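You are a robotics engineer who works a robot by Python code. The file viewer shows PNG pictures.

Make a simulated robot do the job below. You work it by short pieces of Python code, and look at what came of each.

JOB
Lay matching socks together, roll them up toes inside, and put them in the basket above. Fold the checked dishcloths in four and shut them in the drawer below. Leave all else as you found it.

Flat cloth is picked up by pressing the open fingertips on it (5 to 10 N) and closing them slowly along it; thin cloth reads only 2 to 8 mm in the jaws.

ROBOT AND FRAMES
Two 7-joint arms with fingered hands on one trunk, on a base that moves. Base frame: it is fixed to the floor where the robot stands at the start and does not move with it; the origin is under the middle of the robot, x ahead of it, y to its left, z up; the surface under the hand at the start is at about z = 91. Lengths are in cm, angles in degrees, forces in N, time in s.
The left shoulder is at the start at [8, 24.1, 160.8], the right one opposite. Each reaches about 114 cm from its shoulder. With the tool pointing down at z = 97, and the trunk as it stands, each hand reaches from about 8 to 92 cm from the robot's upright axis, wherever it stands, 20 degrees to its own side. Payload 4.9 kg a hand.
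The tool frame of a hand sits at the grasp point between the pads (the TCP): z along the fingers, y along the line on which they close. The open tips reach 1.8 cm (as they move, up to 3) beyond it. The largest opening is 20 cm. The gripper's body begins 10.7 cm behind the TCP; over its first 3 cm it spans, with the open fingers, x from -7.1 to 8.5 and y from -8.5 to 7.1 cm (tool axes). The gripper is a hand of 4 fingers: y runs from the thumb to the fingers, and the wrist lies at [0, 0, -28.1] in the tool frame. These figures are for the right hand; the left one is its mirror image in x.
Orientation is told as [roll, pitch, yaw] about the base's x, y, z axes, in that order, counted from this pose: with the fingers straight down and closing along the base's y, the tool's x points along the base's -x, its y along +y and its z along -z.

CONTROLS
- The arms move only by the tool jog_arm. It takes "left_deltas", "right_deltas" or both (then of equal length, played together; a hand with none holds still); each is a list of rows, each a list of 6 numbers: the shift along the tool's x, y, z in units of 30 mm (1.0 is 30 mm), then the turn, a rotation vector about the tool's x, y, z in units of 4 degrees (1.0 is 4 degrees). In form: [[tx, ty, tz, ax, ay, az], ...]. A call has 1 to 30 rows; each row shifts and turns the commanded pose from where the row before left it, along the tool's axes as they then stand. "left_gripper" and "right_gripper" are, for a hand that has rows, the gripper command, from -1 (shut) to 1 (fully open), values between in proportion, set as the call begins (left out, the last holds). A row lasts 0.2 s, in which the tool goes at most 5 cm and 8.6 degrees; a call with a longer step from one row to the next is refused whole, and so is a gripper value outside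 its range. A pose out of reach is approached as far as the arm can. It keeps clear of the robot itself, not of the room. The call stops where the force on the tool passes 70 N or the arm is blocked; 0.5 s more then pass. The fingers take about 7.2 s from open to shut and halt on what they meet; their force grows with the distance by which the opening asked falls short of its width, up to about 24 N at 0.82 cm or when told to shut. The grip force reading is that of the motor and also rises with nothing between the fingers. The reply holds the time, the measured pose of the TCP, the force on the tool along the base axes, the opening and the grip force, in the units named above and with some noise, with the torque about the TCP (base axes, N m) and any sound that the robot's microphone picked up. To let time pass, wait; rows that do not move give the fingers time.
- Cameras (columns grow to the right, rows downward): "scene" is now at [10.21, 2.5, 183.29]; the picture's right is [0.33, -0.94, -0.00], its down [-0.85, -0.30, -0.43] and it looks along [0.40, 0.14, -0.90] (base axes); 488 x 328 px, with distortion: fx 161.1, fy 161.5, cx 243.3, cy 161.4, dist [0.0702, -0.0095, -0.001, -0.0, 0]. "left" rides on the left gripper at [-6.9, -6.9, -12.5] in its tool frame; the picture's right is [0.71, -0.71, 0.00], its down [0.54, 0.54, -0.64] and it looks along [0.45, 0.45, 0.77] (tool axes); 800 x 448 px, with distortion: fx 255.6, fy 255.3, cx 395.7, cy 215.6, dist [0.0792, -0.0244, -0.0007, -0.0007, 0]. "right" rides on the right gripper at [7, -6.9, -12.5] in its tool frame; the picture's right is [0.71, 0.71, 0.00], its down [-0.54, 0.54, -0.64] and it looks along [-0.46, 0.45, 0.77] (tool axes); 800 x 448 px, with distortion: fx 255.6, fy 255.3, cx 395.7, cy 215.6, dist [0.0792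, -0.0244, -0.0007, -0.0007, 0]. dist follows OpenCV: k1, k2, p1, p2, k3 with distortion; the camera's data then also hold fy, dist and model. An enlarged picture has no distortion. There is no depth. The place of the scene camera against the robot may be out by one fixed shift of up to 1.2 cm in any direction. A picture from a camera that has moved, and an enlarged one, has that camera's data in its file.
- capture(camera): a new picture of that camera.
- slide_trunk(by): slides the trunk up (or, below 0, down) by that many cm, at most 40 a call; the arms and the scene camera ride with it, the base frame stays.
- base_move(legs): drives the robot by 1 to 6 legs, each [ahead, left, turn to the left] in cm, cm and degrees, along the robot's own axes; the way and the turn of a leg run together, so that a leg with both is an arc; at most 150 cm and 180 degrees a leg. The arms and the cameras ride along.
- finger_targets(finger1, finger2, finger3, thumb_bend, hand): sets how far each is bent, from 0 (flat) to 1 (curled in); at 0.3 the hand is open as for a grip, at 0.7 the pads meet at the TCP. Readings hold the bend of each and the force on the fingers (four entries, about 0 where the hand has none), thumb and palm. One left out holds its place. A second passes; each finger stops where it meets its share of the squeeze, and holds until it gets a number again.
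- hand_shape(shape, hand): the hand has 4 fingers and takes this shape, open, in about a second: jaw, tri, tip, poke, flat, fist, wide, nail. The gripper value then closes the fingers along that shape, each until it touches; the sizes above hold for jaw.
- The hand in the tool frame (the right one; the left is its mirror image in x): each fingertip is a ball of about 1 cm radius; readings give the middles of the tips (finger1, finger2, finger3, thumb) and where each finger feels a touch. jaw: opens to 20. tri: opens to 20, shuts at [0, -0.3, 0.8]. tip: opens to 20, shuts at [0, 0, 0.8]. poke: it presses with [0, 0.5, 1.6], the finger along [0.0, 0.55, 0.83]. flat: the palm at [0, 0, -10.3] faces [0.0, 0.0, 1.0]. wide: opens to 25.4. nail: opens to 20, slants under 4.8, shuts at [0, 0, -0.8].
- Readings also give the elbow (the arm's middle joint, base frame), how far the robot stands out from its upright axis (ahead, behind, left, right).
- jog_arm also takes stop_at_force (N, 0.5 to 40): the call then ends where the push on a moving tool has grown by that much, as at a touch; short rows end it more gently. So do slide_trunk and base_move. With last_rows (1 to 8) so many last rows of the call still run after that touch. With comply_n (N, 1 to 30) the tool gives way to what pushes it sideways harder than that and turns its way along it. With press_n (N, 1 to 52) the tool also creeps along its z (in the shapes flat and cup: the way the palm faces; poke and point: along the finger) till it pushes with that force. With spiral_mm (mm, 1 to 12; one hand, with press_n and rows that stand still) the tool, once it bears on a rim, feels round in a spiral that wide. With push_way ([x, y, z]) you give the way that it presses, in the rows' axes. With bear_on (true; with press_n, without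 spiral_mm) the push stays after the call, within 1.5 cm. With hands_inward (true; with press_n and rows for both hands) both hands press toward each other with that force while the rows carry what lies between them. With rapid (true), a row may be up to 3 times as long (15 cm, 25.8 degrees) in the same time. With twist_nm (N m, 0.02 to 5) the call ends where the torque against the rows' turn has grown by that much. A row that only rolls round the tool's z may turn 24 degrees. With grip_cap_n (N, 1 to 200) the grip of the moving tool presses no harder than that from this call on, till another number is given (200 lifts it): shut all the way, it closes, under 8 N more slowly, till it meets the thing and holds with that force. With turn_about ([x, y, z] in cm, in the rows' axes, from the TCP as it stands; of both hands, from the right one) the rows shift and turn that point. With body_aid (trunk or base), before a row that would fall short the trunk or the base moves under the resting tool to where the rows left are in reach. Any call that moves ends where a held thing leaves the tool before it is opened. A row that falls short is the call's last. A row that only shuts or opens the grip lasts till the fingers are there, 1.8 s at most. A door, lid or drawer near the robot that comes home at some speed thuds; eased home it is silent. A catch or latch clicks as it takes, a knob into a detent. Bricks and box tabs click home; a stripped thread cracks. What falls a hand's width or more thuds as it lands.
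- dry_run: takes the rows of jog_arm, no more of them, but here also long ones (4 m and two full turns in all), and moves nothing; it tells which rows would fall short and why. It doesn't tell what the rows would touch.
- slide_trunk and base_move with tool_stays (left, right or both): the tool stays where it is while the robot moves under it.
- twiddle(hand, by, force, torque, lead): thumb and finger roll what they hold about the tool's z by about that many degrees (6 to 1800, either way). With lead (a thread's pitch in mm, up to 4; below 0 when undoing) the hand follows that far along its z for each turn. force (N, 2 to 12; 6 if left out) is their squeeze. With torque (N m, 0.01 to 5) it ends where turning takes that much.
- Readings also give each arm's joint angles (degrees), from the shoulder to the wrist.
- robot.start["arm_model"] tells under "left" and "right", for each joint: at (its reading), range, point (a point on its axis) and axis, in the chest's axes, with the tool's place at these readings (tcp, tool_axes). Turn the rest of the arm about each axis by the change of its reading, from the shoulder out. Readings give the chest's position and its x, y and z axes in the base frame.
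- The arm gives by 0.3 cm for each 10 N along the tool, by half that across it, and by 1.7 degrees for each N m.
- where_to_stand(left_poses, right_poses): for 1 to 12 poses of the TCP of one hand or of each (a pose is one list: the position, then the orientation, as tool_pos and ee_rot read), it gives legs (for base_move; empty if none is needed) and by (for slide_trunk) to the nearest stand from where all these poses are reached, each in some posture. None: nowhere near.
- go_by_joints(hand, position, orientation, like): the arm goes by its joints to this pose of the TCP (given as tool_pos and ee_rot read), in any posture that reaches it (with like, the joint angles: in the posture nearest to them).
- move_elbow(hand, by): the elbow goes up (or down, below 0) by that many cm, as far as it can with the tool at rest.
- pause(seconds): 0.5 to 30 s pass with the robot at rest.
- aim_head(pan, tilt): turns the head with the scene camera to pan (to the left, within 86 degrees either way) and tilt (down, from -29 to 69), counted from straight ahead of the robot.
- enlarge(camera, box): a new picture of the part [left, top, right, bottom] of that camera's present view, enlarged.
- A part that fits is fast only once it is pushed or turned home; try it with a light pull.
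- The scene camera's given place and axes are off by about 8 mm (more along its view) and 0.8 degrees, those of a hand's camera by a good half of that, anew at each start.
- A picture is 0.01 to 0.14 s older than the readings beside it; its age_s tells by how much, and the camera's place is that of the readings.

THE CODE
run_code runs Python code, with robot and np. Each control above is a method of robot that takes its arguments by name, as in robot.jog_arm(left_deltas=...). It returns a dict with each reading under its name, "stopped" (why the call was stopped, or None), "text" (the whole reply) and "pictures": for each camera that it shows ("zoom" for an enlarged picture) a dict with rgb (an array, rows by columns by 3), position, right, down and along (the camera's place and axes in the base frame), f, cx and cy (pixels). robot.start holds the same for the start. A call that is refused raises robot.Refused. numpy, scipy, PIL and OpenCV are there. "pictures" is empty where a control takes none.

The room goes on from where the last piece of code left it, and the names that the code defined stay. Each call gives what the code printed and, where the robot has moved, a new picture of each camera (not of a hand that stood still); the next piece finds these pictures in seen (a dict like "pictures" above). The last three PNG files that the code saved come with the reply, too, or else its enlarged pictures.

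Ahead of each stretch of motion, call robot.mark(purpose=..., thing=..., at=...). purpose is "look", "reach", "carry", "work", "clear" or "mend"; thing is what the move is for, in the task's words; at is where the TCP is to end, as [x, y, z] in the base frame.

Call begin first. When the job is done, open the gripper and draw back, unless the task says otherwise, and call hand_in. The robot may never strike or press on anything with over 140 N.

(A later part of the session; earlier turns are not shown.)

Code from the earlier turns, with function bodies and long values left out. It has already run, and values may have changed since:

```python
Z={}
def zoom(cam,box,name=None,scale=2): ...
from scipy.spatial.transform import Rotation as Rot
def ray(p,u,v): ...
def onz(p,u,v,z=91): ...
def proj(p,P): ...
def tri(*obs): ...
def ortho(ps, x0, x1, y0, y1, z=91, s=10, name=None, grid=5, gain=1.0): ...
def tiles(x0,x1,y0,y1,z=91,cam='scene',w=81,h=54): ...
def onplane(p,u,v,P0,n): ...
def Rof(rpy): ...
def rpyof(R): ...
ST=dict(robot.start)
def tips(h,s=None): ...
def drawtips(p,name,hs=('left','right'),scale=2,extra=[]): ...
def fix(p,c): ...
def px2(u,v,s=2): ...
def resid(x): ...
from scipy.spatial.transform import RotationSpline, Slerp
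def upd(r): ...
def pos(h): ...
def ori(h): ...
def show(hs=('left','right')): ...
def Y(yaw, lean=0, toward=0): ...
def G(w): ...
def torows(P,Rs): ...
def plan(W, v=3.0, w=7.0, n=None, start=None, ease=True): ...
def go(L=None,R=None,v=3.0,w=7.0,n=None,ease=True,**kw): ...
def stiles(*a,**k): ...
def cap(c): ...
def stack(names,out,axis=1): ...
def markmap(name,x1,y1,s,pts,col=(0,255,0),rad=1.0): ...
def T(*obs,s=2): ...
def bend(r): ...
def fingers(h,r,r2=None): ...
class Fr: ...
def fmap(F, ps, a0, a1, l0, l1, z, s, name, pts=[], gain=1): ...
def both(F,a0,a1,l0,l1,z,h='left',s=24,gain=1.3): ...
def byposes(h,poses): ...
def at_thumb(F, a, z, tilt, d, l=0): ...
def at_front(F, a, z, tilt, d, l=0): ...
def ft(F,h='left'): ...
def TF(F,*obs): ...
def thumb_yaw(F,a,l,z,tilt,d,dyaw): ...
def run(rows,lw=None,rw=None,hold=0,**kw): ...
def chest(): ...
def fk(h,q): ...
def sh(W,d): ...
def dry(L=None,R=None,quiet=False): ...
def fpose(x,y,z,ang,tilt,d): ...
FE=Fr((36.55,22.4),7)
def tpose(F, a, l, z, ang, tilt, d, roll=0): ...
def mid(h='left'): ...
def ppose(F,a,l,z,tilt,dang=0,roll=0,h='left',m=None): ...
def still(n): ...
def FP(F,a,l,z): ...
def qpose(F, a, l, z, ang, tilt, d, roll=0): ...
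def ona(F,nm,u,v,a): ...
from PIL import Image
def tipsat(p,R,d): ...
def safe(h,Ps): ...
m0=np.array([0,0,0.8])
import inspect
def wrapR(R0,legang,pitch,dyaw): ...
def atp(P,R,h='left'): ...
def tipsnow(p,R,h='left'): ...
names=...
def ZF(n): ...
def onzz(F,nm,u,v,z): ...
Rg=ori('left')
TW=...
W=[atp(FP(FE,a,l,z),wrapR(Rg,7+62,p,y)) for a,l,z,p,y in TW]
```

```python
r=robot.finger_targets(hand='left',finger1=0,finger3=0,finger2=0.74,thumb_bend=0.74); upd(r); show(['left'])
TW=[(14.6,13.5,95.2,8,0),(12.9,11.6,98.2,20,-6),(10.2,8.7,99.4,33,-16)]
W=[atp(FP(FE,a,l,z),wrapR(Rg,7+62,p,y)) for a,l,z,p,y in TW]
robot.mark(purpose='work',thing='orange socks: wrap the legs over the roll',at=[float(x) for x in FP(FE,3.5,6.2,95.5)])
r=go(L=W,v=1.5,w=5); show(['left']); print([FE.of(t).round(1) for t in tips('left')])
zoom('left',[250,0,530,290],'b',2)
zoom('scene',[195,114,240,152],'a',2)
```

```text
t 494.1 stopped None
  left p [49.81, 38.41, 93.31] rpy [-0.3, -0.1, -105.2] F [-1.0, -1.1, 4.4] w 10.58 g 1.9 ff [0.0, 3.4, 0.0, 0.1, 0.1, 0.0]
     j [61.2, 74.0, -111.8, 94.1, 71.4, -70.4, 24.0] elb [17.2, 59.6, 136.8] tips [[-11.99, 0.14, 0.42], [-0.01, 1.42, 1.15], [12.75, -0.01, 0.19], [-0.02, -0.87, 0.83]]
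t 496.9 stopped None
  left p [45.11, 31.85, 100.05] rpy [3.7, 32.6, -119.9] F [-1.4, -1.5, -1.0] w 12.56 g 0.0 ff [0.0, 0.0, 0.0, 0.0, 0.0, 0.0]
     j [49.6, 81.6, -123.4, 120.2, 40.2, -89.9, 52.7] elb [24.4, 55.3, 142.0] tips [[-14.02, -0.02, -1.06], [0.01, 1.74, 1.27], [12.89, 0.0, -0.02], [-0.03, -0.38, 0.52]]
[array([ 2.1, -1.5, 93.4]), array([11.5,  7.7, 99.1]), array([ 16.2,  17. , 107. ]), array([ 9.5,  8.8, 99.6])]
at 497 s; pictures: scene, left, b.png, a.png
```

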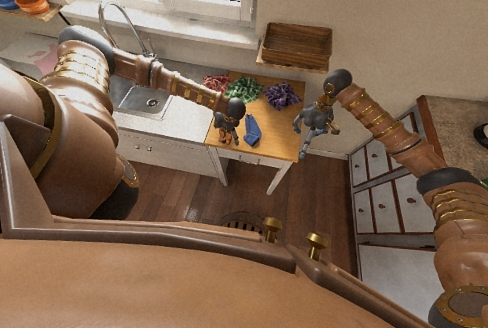

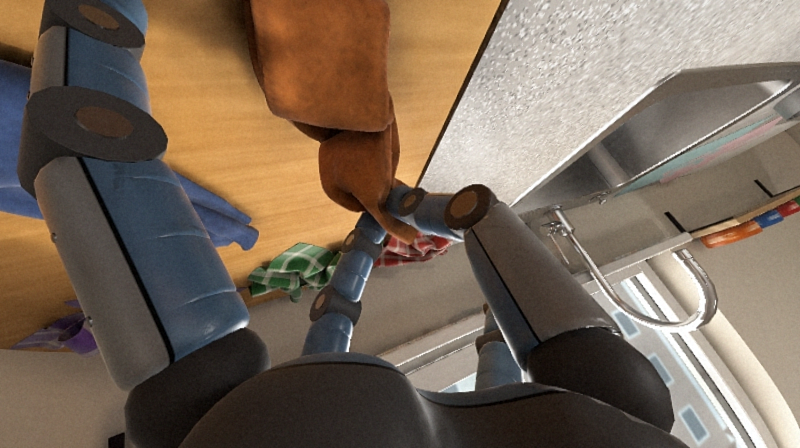

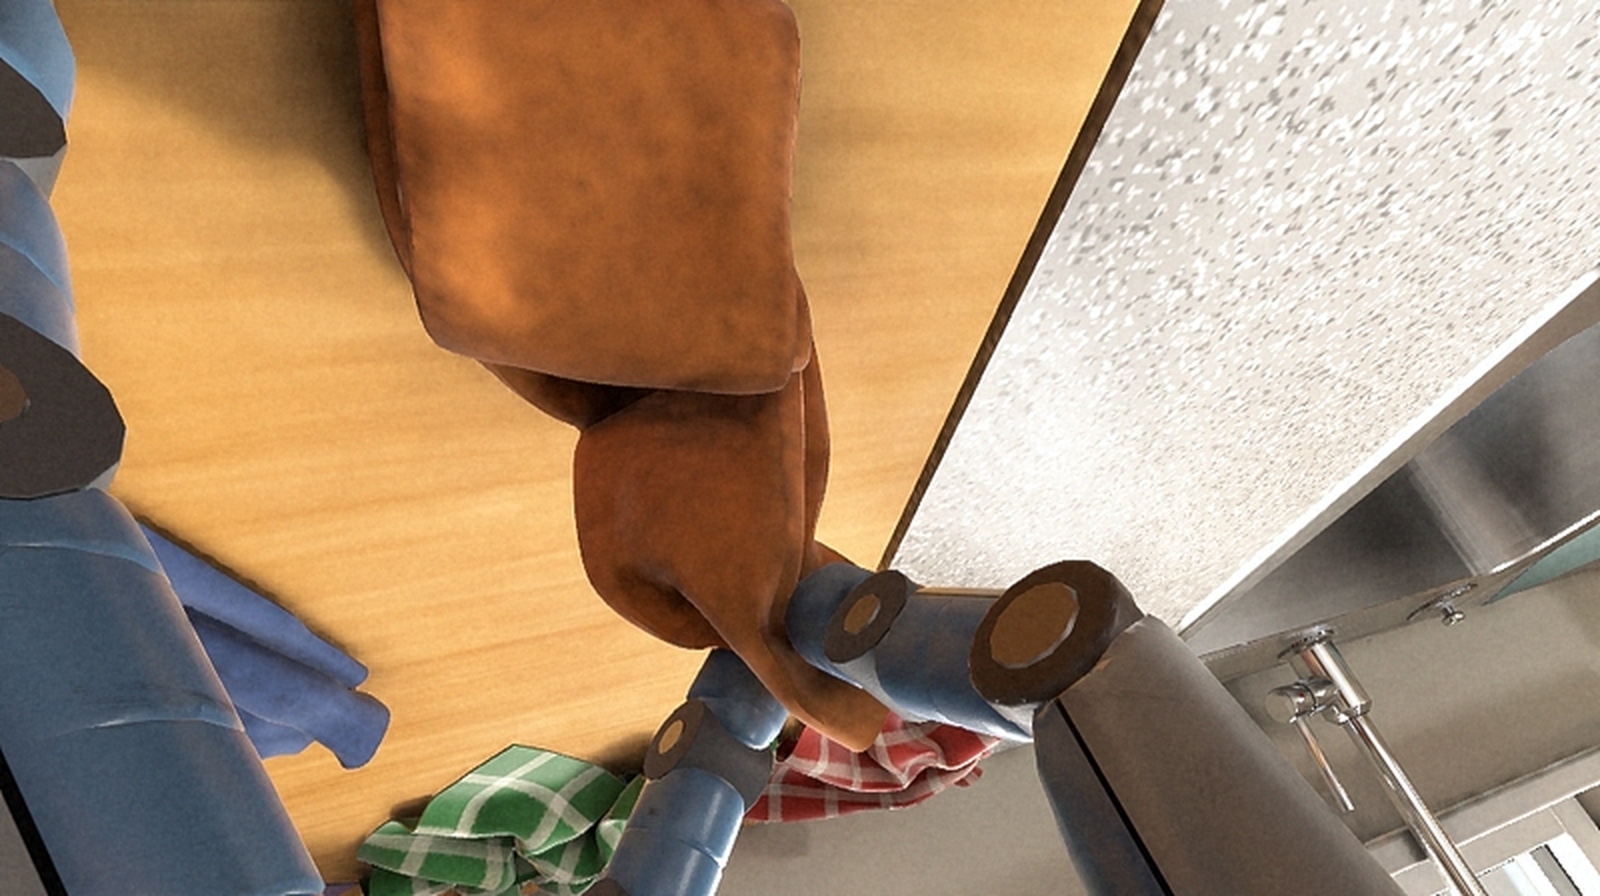

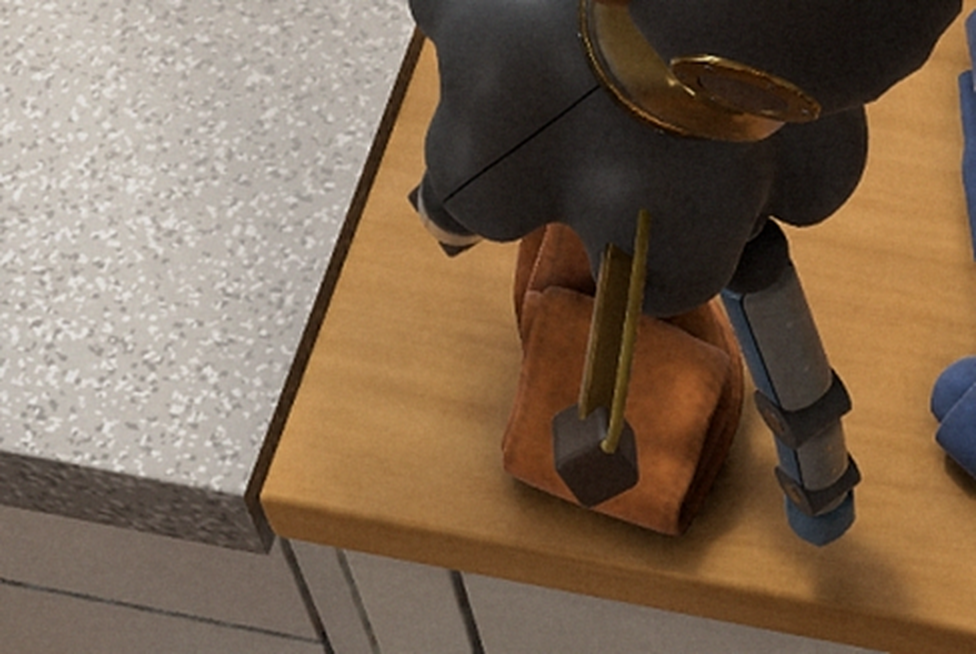

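```python
zoom('left',[340,140,450,250],'b',2)
p=cap('right'); uv=proj(p,FP(FE,11,9,96)[None,:])[0]; print(uv)
Image.fromarray(p['rgb']).save('r.png')
```

```text
[624.19 325.03]
at 497 s; pictures: b.png, r.png
```

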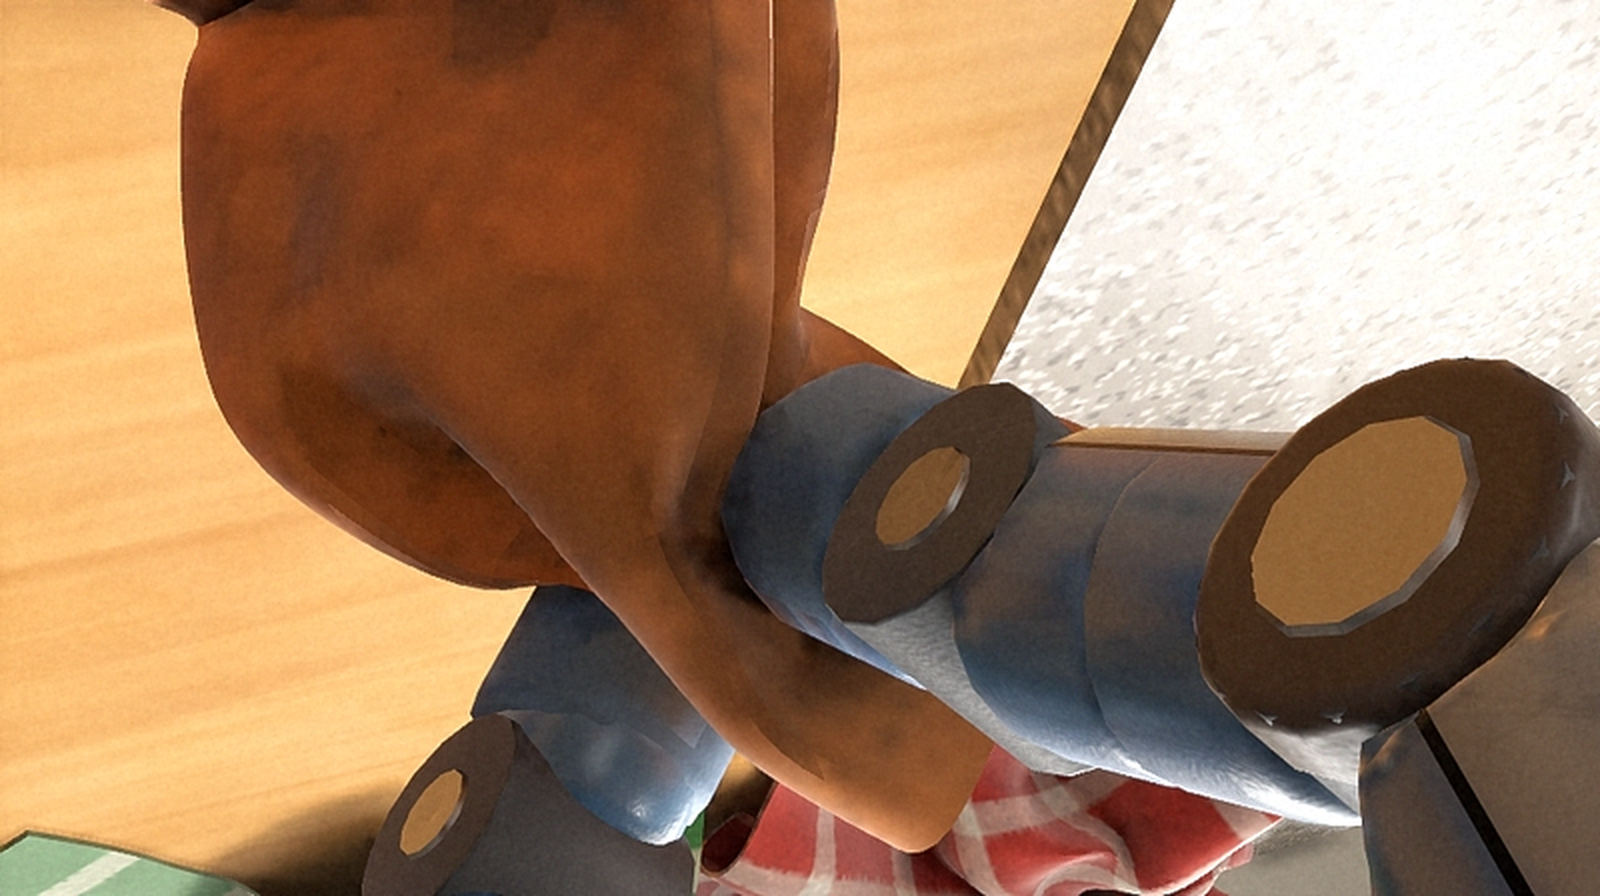

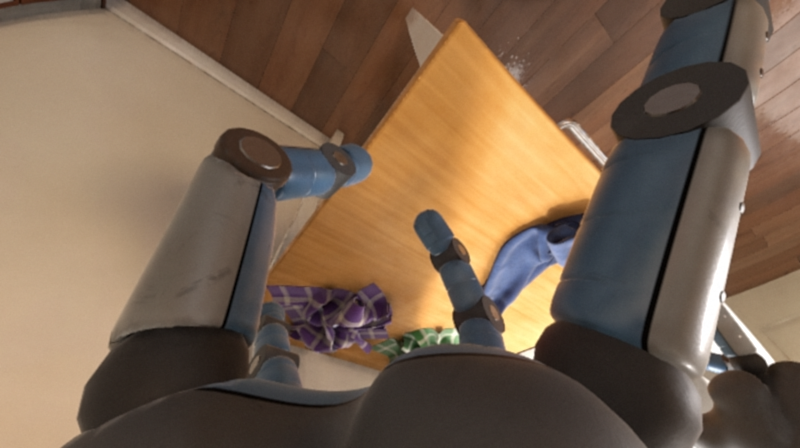

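```python
for u,v in [(835,10),(830,170),(800,305),(900,370),(1075,428)]: print([onzz(FE,'b',u,v,z).tolist() for z in (91.6,95,98)])
zoom('scene',[195,104,240,142],'a',2)
```

```text
[[13.63, 12.69, 91.6], [9.59, 10.49, 95.0], [6.03, 8.55, 98.0]]
[[16.63, 13.29, 91.6], [11.9, 10.96, 95.0], [7.73, 8.89, 98.0]]
[[19.64, 13.5, 91.6], [14.22, 11.12, 95.0], [9.44, 9.01, 98.0]]
[[22.01, 15.66, 91.6], [16.05, 12.78, 95.0], [10.78, 10.24, 98.0]]
[[25.23, 19.84, 91.6], [18.52, 16.0, 95.0], [12.61, 12.61, 98.0]]
at 497 s; pictures: a.png
```

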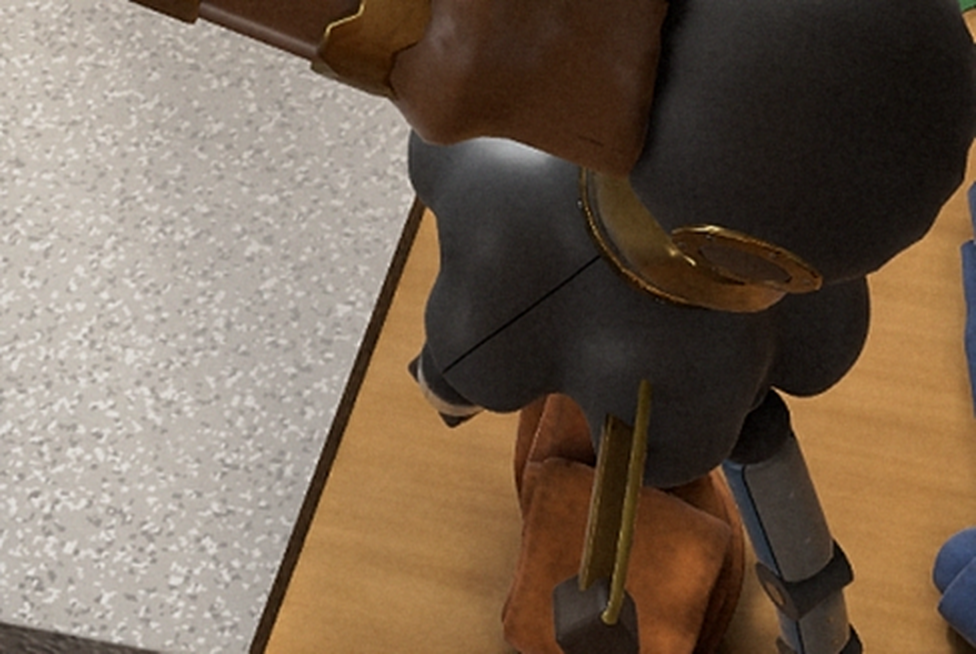

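```python
TW=[(8.6,7.6,99.3,35,-21),(6.7,7.1,98.6,42,-27),(4.6,6.5,97.0,53,-33),(3.5,6.2,95.5,59,-36)]
W=[atp(FP(FE,a,l,z),wrapR(Rg,7+62,p,y)) for a,l,z,p,y in TW]
rows=plan({'left':W},1.2,5); Pi,Ri=plan.poses['left']
for p_,r_ in zip(Pi,Ri): print(tipsnow(p_,r_)[0],end=' ')
if dry(L=W):
    r=run(rows); show(['left']); print([FE.of(t).round(1) for t in tips('left')])
zoom('left',[250,30,530,290],'b',2)
zoom('scene',[195,114,240,152],'a',2)
```

```text
[ 2.1 -1.5 93.4] [ 1.8 -1.5 93.3] [ 0.6 -1.4 93.1] [-0.7 -1.1 92.7] [-1.8 -0.6 91.5] [-2.7 -0.1 90.3] [-3.3  0.4 88.9] [-3.7  0.9 87.4] [-4.   1.3 86. ] [-4.2  1.5 84.9] [-4.2  1.6 84.5] every row is in reach
t 499.5 stopped None
  left p [38.28, 29.16, 95.99] rpy [9.2, 58.8, -135.8] F [-1.4, 0.0, -1.6] w 12.56 g 0.0 ff [0.0, 0.0, 0.0, 0.0, 0.0, 0.1]
     j [41.2, 71.4, -146.7, 124.1, 1.1, -110.3, 59.6] elb [25.9, 49.6, 133.1] tips [[-14.02, -0.02, -1.06], [-0.01, 1.81, 1.32], [13.21, 0.0, -0.14], [0.01, -0.31, 0.38]]
[array([-4.1,  1.7, 84.5]), array([ 4.4,  5.4, 95.5]), array([  7.9,  10.6, 107.4]), array([ 2.7,  6.9, 95.8])]
at 499 s; pictures: scene, left, b.png, a.png
```

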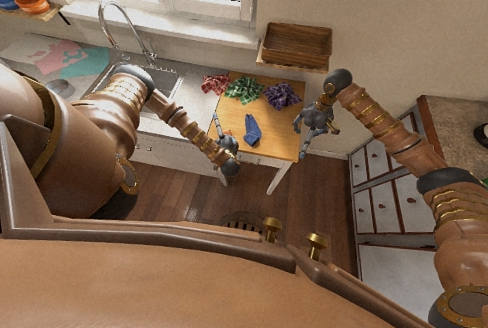

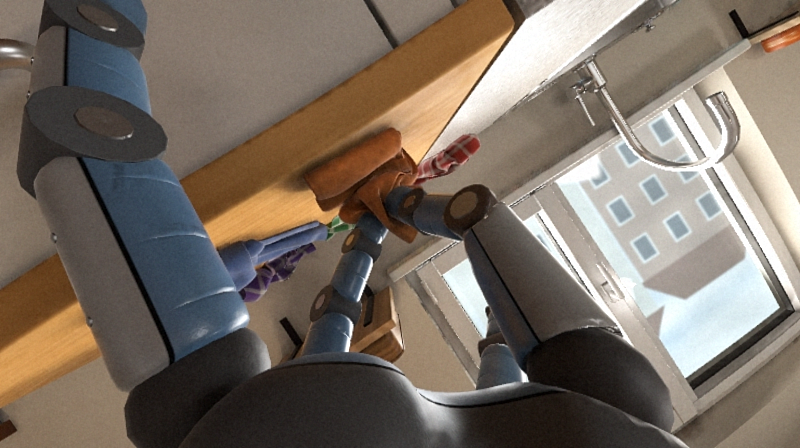

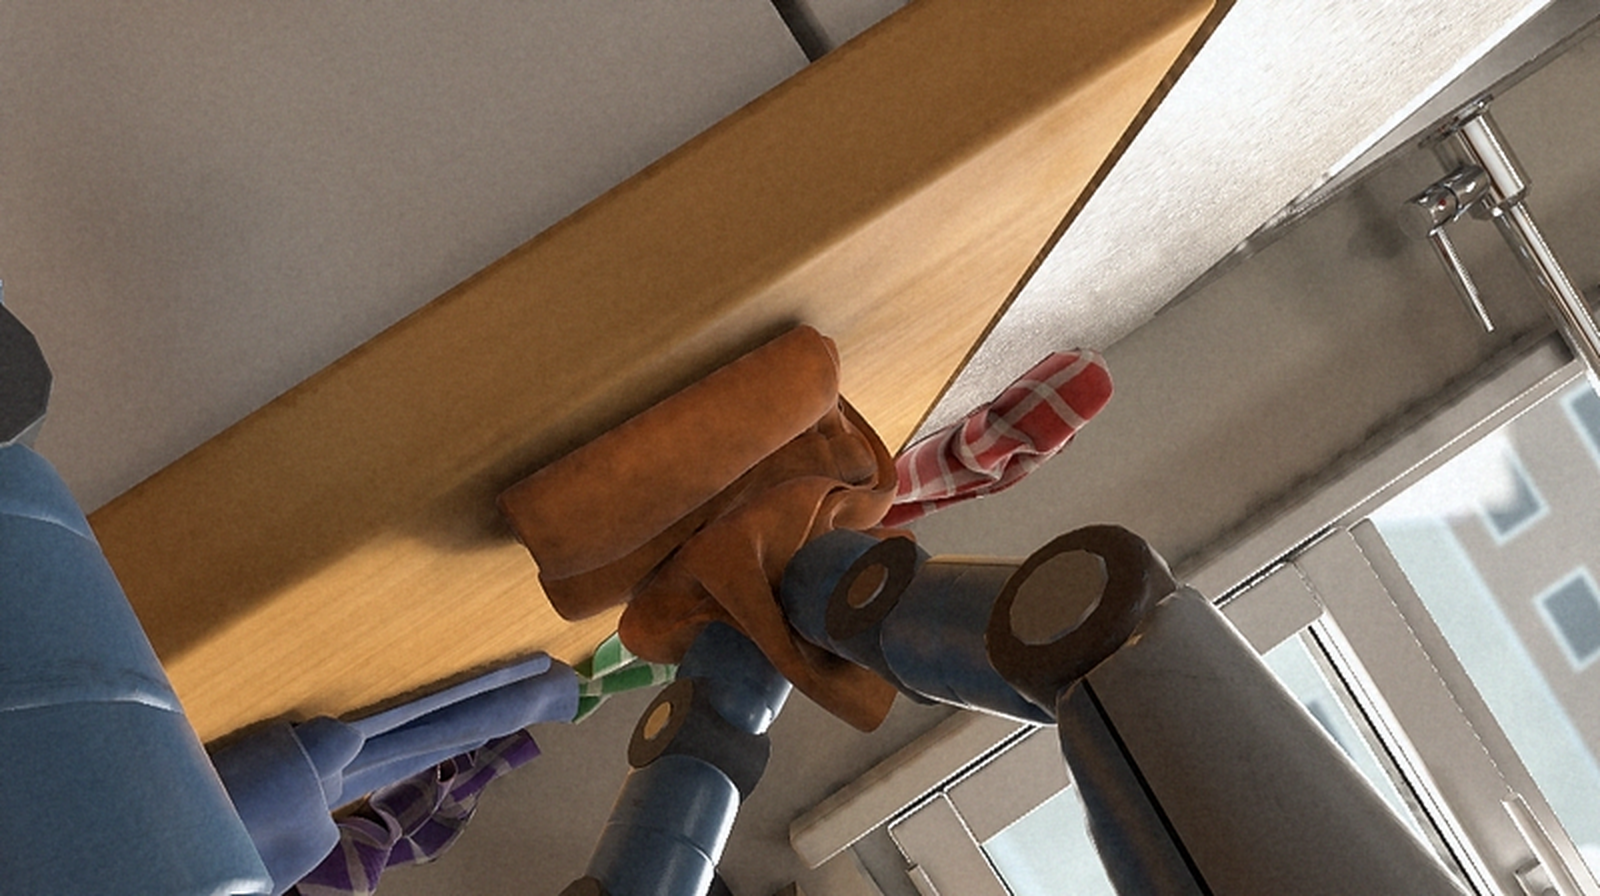

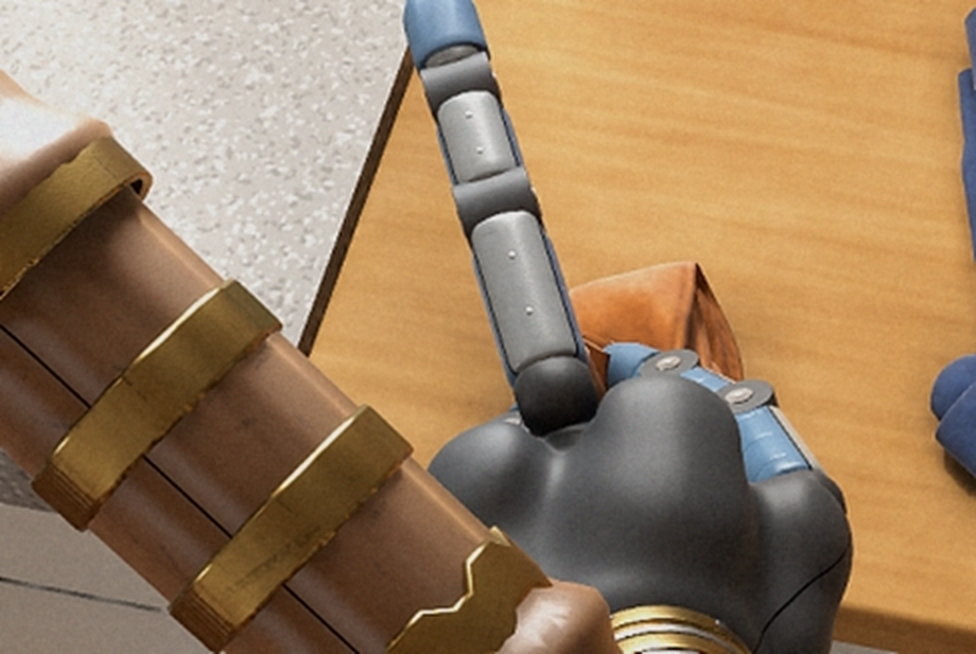

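```python
print([onzz(FE,'b',u,v,92).tolist() for u,v in [(497,497),(810,325)]],onzz(FE,'a',695,265,92.3),onzz(FE,'a',570,290,93))
W=[atp(FP(FE,1.9,6.0,95.3),ori('left'))]
if dry(L=W):
    r=go(L=W,v=0.6); show(['left'])
zoom('left',[250,30,530,290],'b',2)
zoom('scene',[195,114,240,152],'a',2)
```

```text
[[0.2, 3.3, 92.0], [1.53, 8.88, 92.0]] [11.11  4.6  92.3 ] [ 8.78  8.3  93.  ]
every row is in reach
t 501.5 stopped None
  left p [36.67, 28.9, 95.53] rpy [9.2, 58.8, -135.7] F [-2.1, -1.0, -1.5] w 12.56 g 0.1 ff [0.1, 0.1, 0.0, 0.0, 0.1, 0.0]
     j [44.7, 68.1, -146.9, 124.8, -3.4, -111.9, 55.9] elb [23.5, 50.7, 130.7] tips [[-14.02, -0.02, -1.06], [-0.01, 1.81, 1.32], [13.15, 0.03, -0.07], [0.01, -0.31, 0.38]]
at 502 s; pictures: scene, left, b.png, a.png
```

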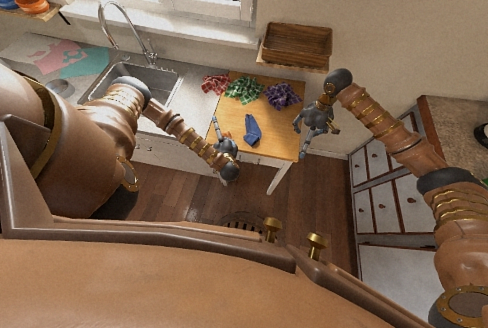

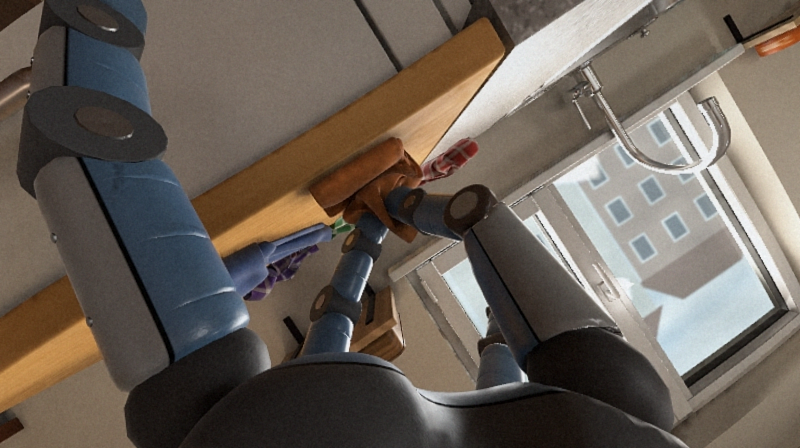

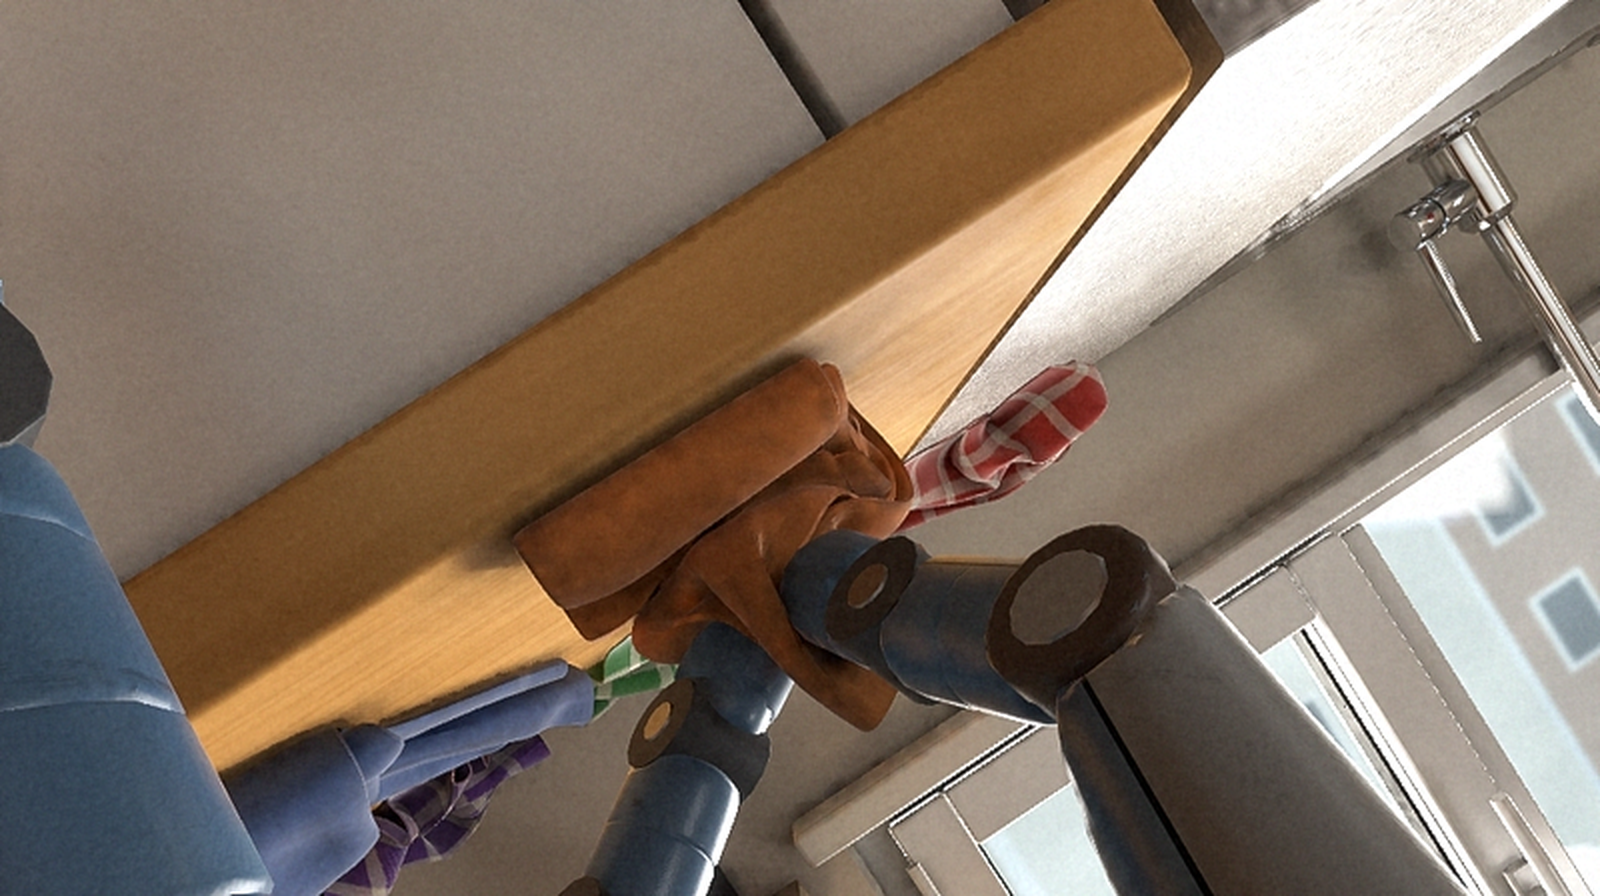

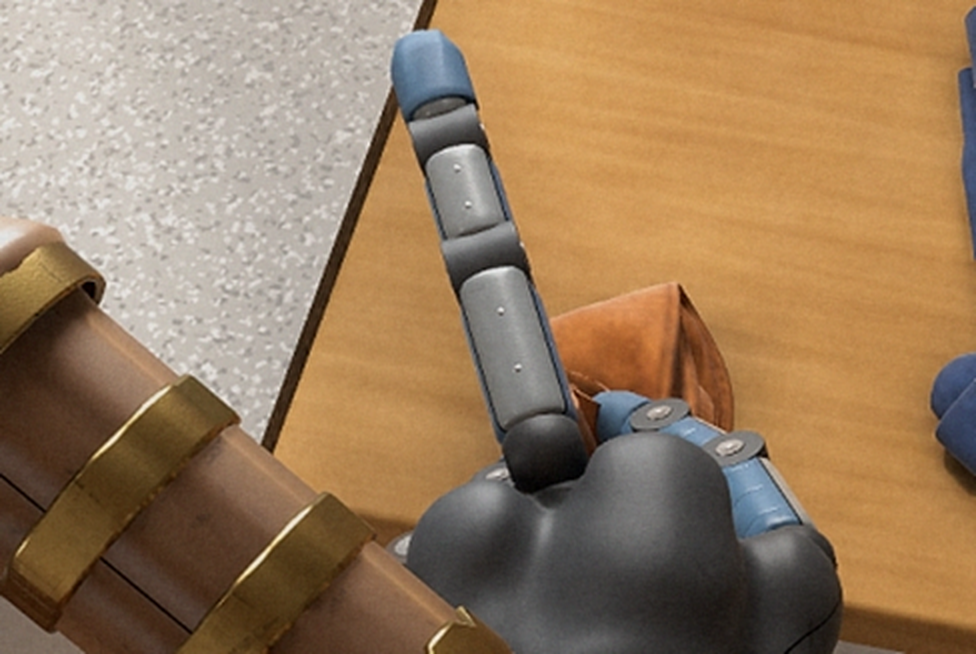

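```python
robot.mark(purpose='clear',thing='orange socks: let go of the cuffs',at=[float(x) for x in FP(FE,1,6,97)])
p_=pos('left'); R_=ori('left')
r=go(L=[(p_+np.array([0,0,-0.5]),R_)],n=10,ease=False,lw=6.0); show(['left']); print([FE.of(t).round(1) for t in tips('left')])
zoom('left',[250,30,530,290],'b',2)
zoom('scene',[195,114,240,152],'a',2)
```

```text
t 504.8 stopped None
  left p [36.72, 28.89, 95.0] rpy [9.2, 58.7, -135.7] F [0.0, -0.5, -2.1] w 5.93 g 0.0 ff [0.0, 0.1, 0.0, 0.0, 0.1, 0.0]
     j [45.6, 67.1, -146.7, 124.0, -4.6, -111.3, 54.8] elb [22.8, 51.0, 130.0] tips [[-14.62, 0.08, -1.29], [-0.01, 3.95, 0.75], [14.54, 0.06, -1.41], [-0.05, -3.89, 0.76]]
[array([-6. ,  1.3, 83.2]), array([ 3.5,  3.3, 94.9]), array([  5.9,  10.4, 108.2]), array([-0.4, 10.1, 94.2])]
at 505 s; pictures: scene, left, b.png, a.png
```

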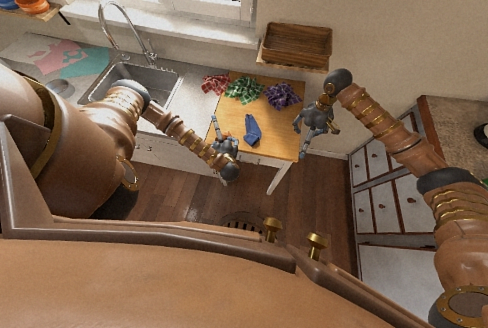

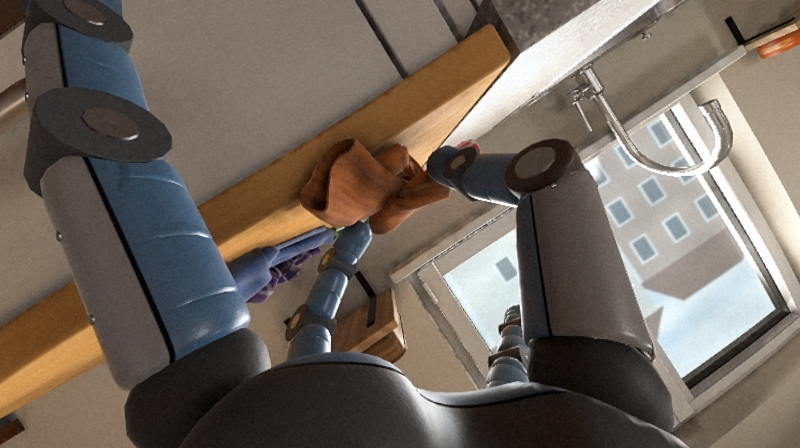

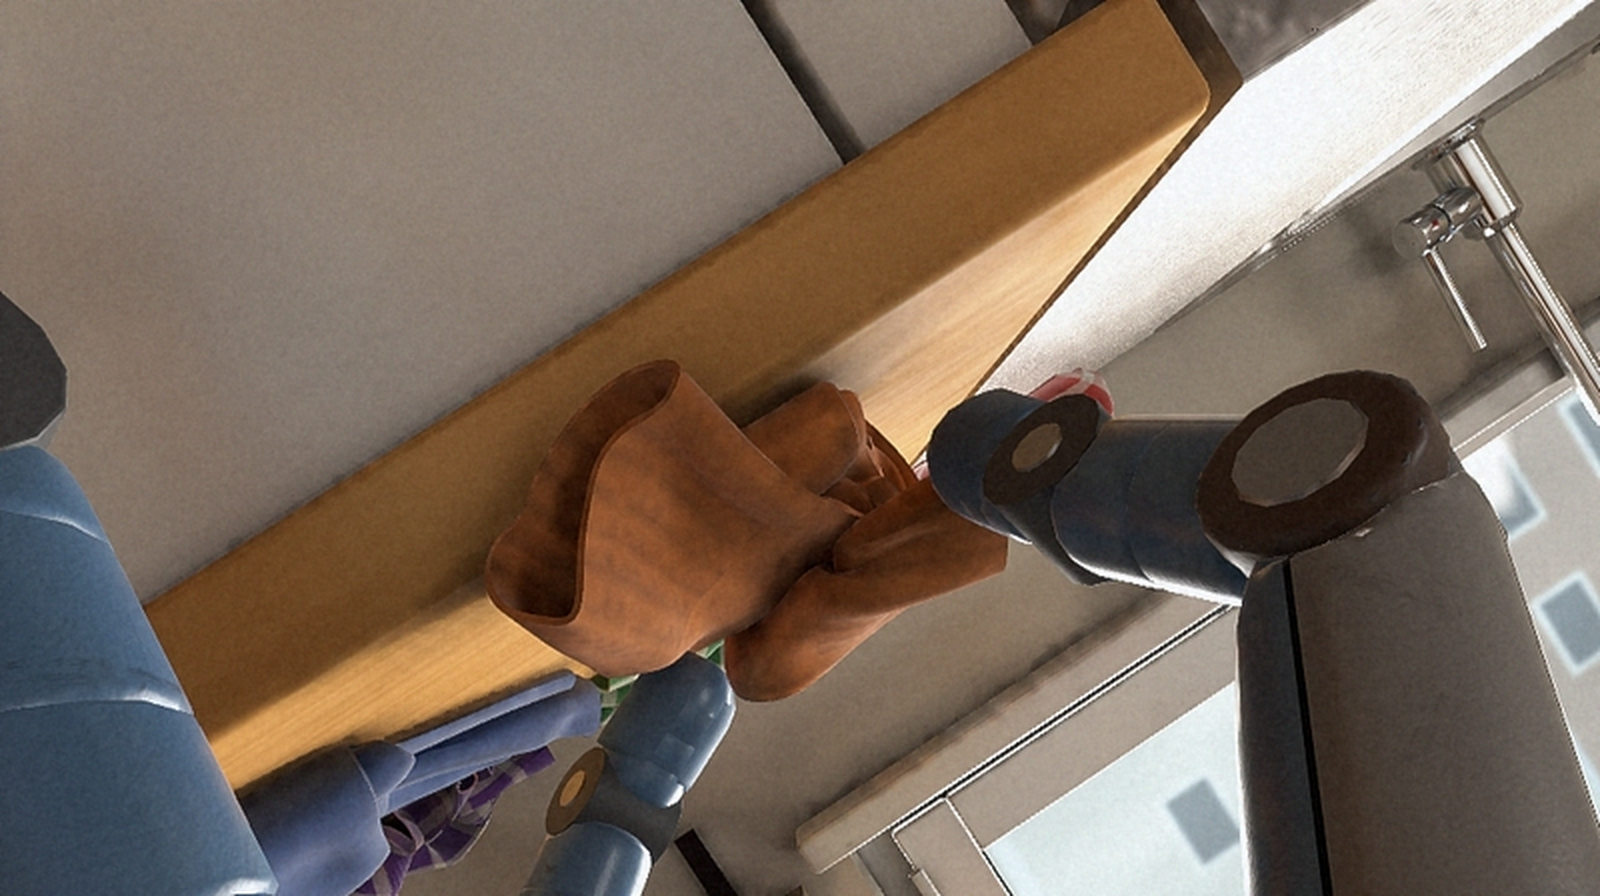

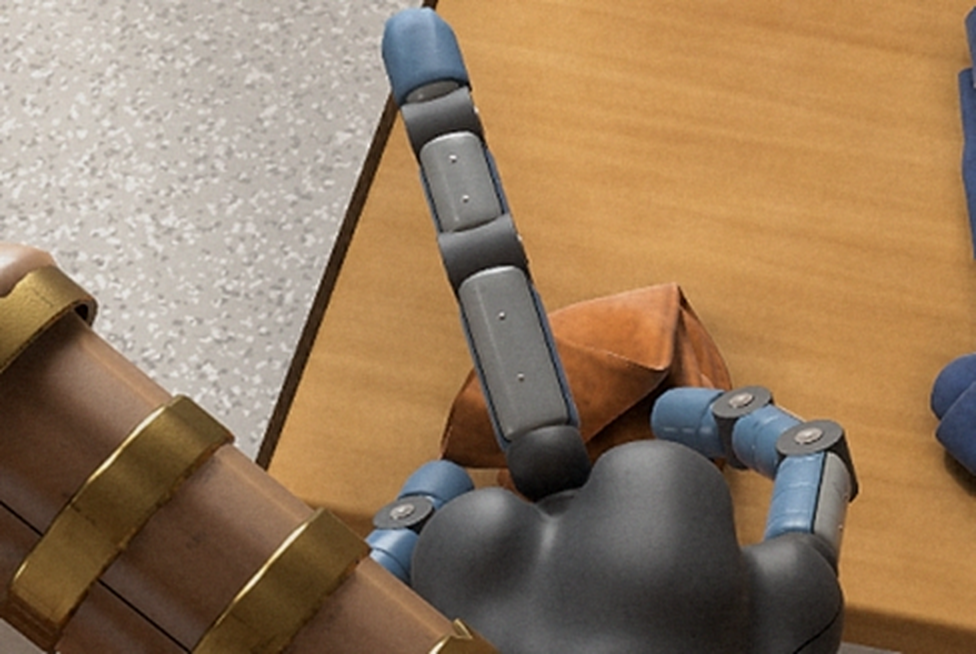

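```python
W=[(pos('left')+np.array([0,0,4.5]),None),ppose(FE,3,8,103.5,0,-25,0,m=m0),ppose(FE,6,9,104,8,-5,0,m=m0)]
W[1]=(W[1][0],Slerp([0,1],Rot.from_matrix([ori('left'),W[2][1]]))(0.55).as_matrix())
rows=plan({'left':W},2.2,7); Pi,Ri=plan.poses['left']
for p_,r_ in zip(Pi,Ri): print(tipsnow(p_,r_)[0],end=' ')
robot.mark(purpose='reach',thing='orange roll',at=[float(x) for x in FP(FE,4.5,6.5,93.3)])
if dry(L=W):
    r=run(rows,lw=10); show(['left'])
zoom('left',[290,60,530,260],'b',2)
zoom('scene',[200,120,240,155],'a',2)
both(FE,-6,18,-2,20,93,'left',32)
```

```text
[-6.   1.3 83.2] [-6.   1.3 83.5] [-6.   1.3 84.5] [-6.   1.3 86.1] [-6.   1.2 87.8] [-6.2  0.  89.7] [-6.2 -1.  91.6] [-5.9 -1.9 93.4] [-5.3 -2.7 95.2] [-4.6 -3.4 96.9] [-3.7 -4.  98.4] [-2.7 -4.6 99.8] [ -1.6  -5.1 101.1] [ -0.2  -5.4 102.4] [  1.3  -5.6 103.6] [  2.9  -5.7 104.7] [  4.1  -5.7 105.5] [  4.8  -5.6 105.9] [  5.1  -5.6 106.1] every row is in reach
t 508.8 stopped None
  left p [41.51, 32.05, 104.77] rpy [-7.9, -0.1, -88.2] F [-1.0, -1.6, 0.8] w 10.05 g 0.0 ff [0.1, 0.0, 0.0, 0.1, 0.0, 0.0]
     j [65.9, 66.0, -96.1, 112.0, 71.3, -98.6, 49.1] elb [13.7, 59.5, 132.0] tips [[-14.57, -0.05, -1.36], [0.03, 6.0, 0.76], [14.54, 0.06, -1.41], [0.02, -6.01, 0.84]]
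at 509 s; pictures: scene, left, b.png, a.png, o.png
```

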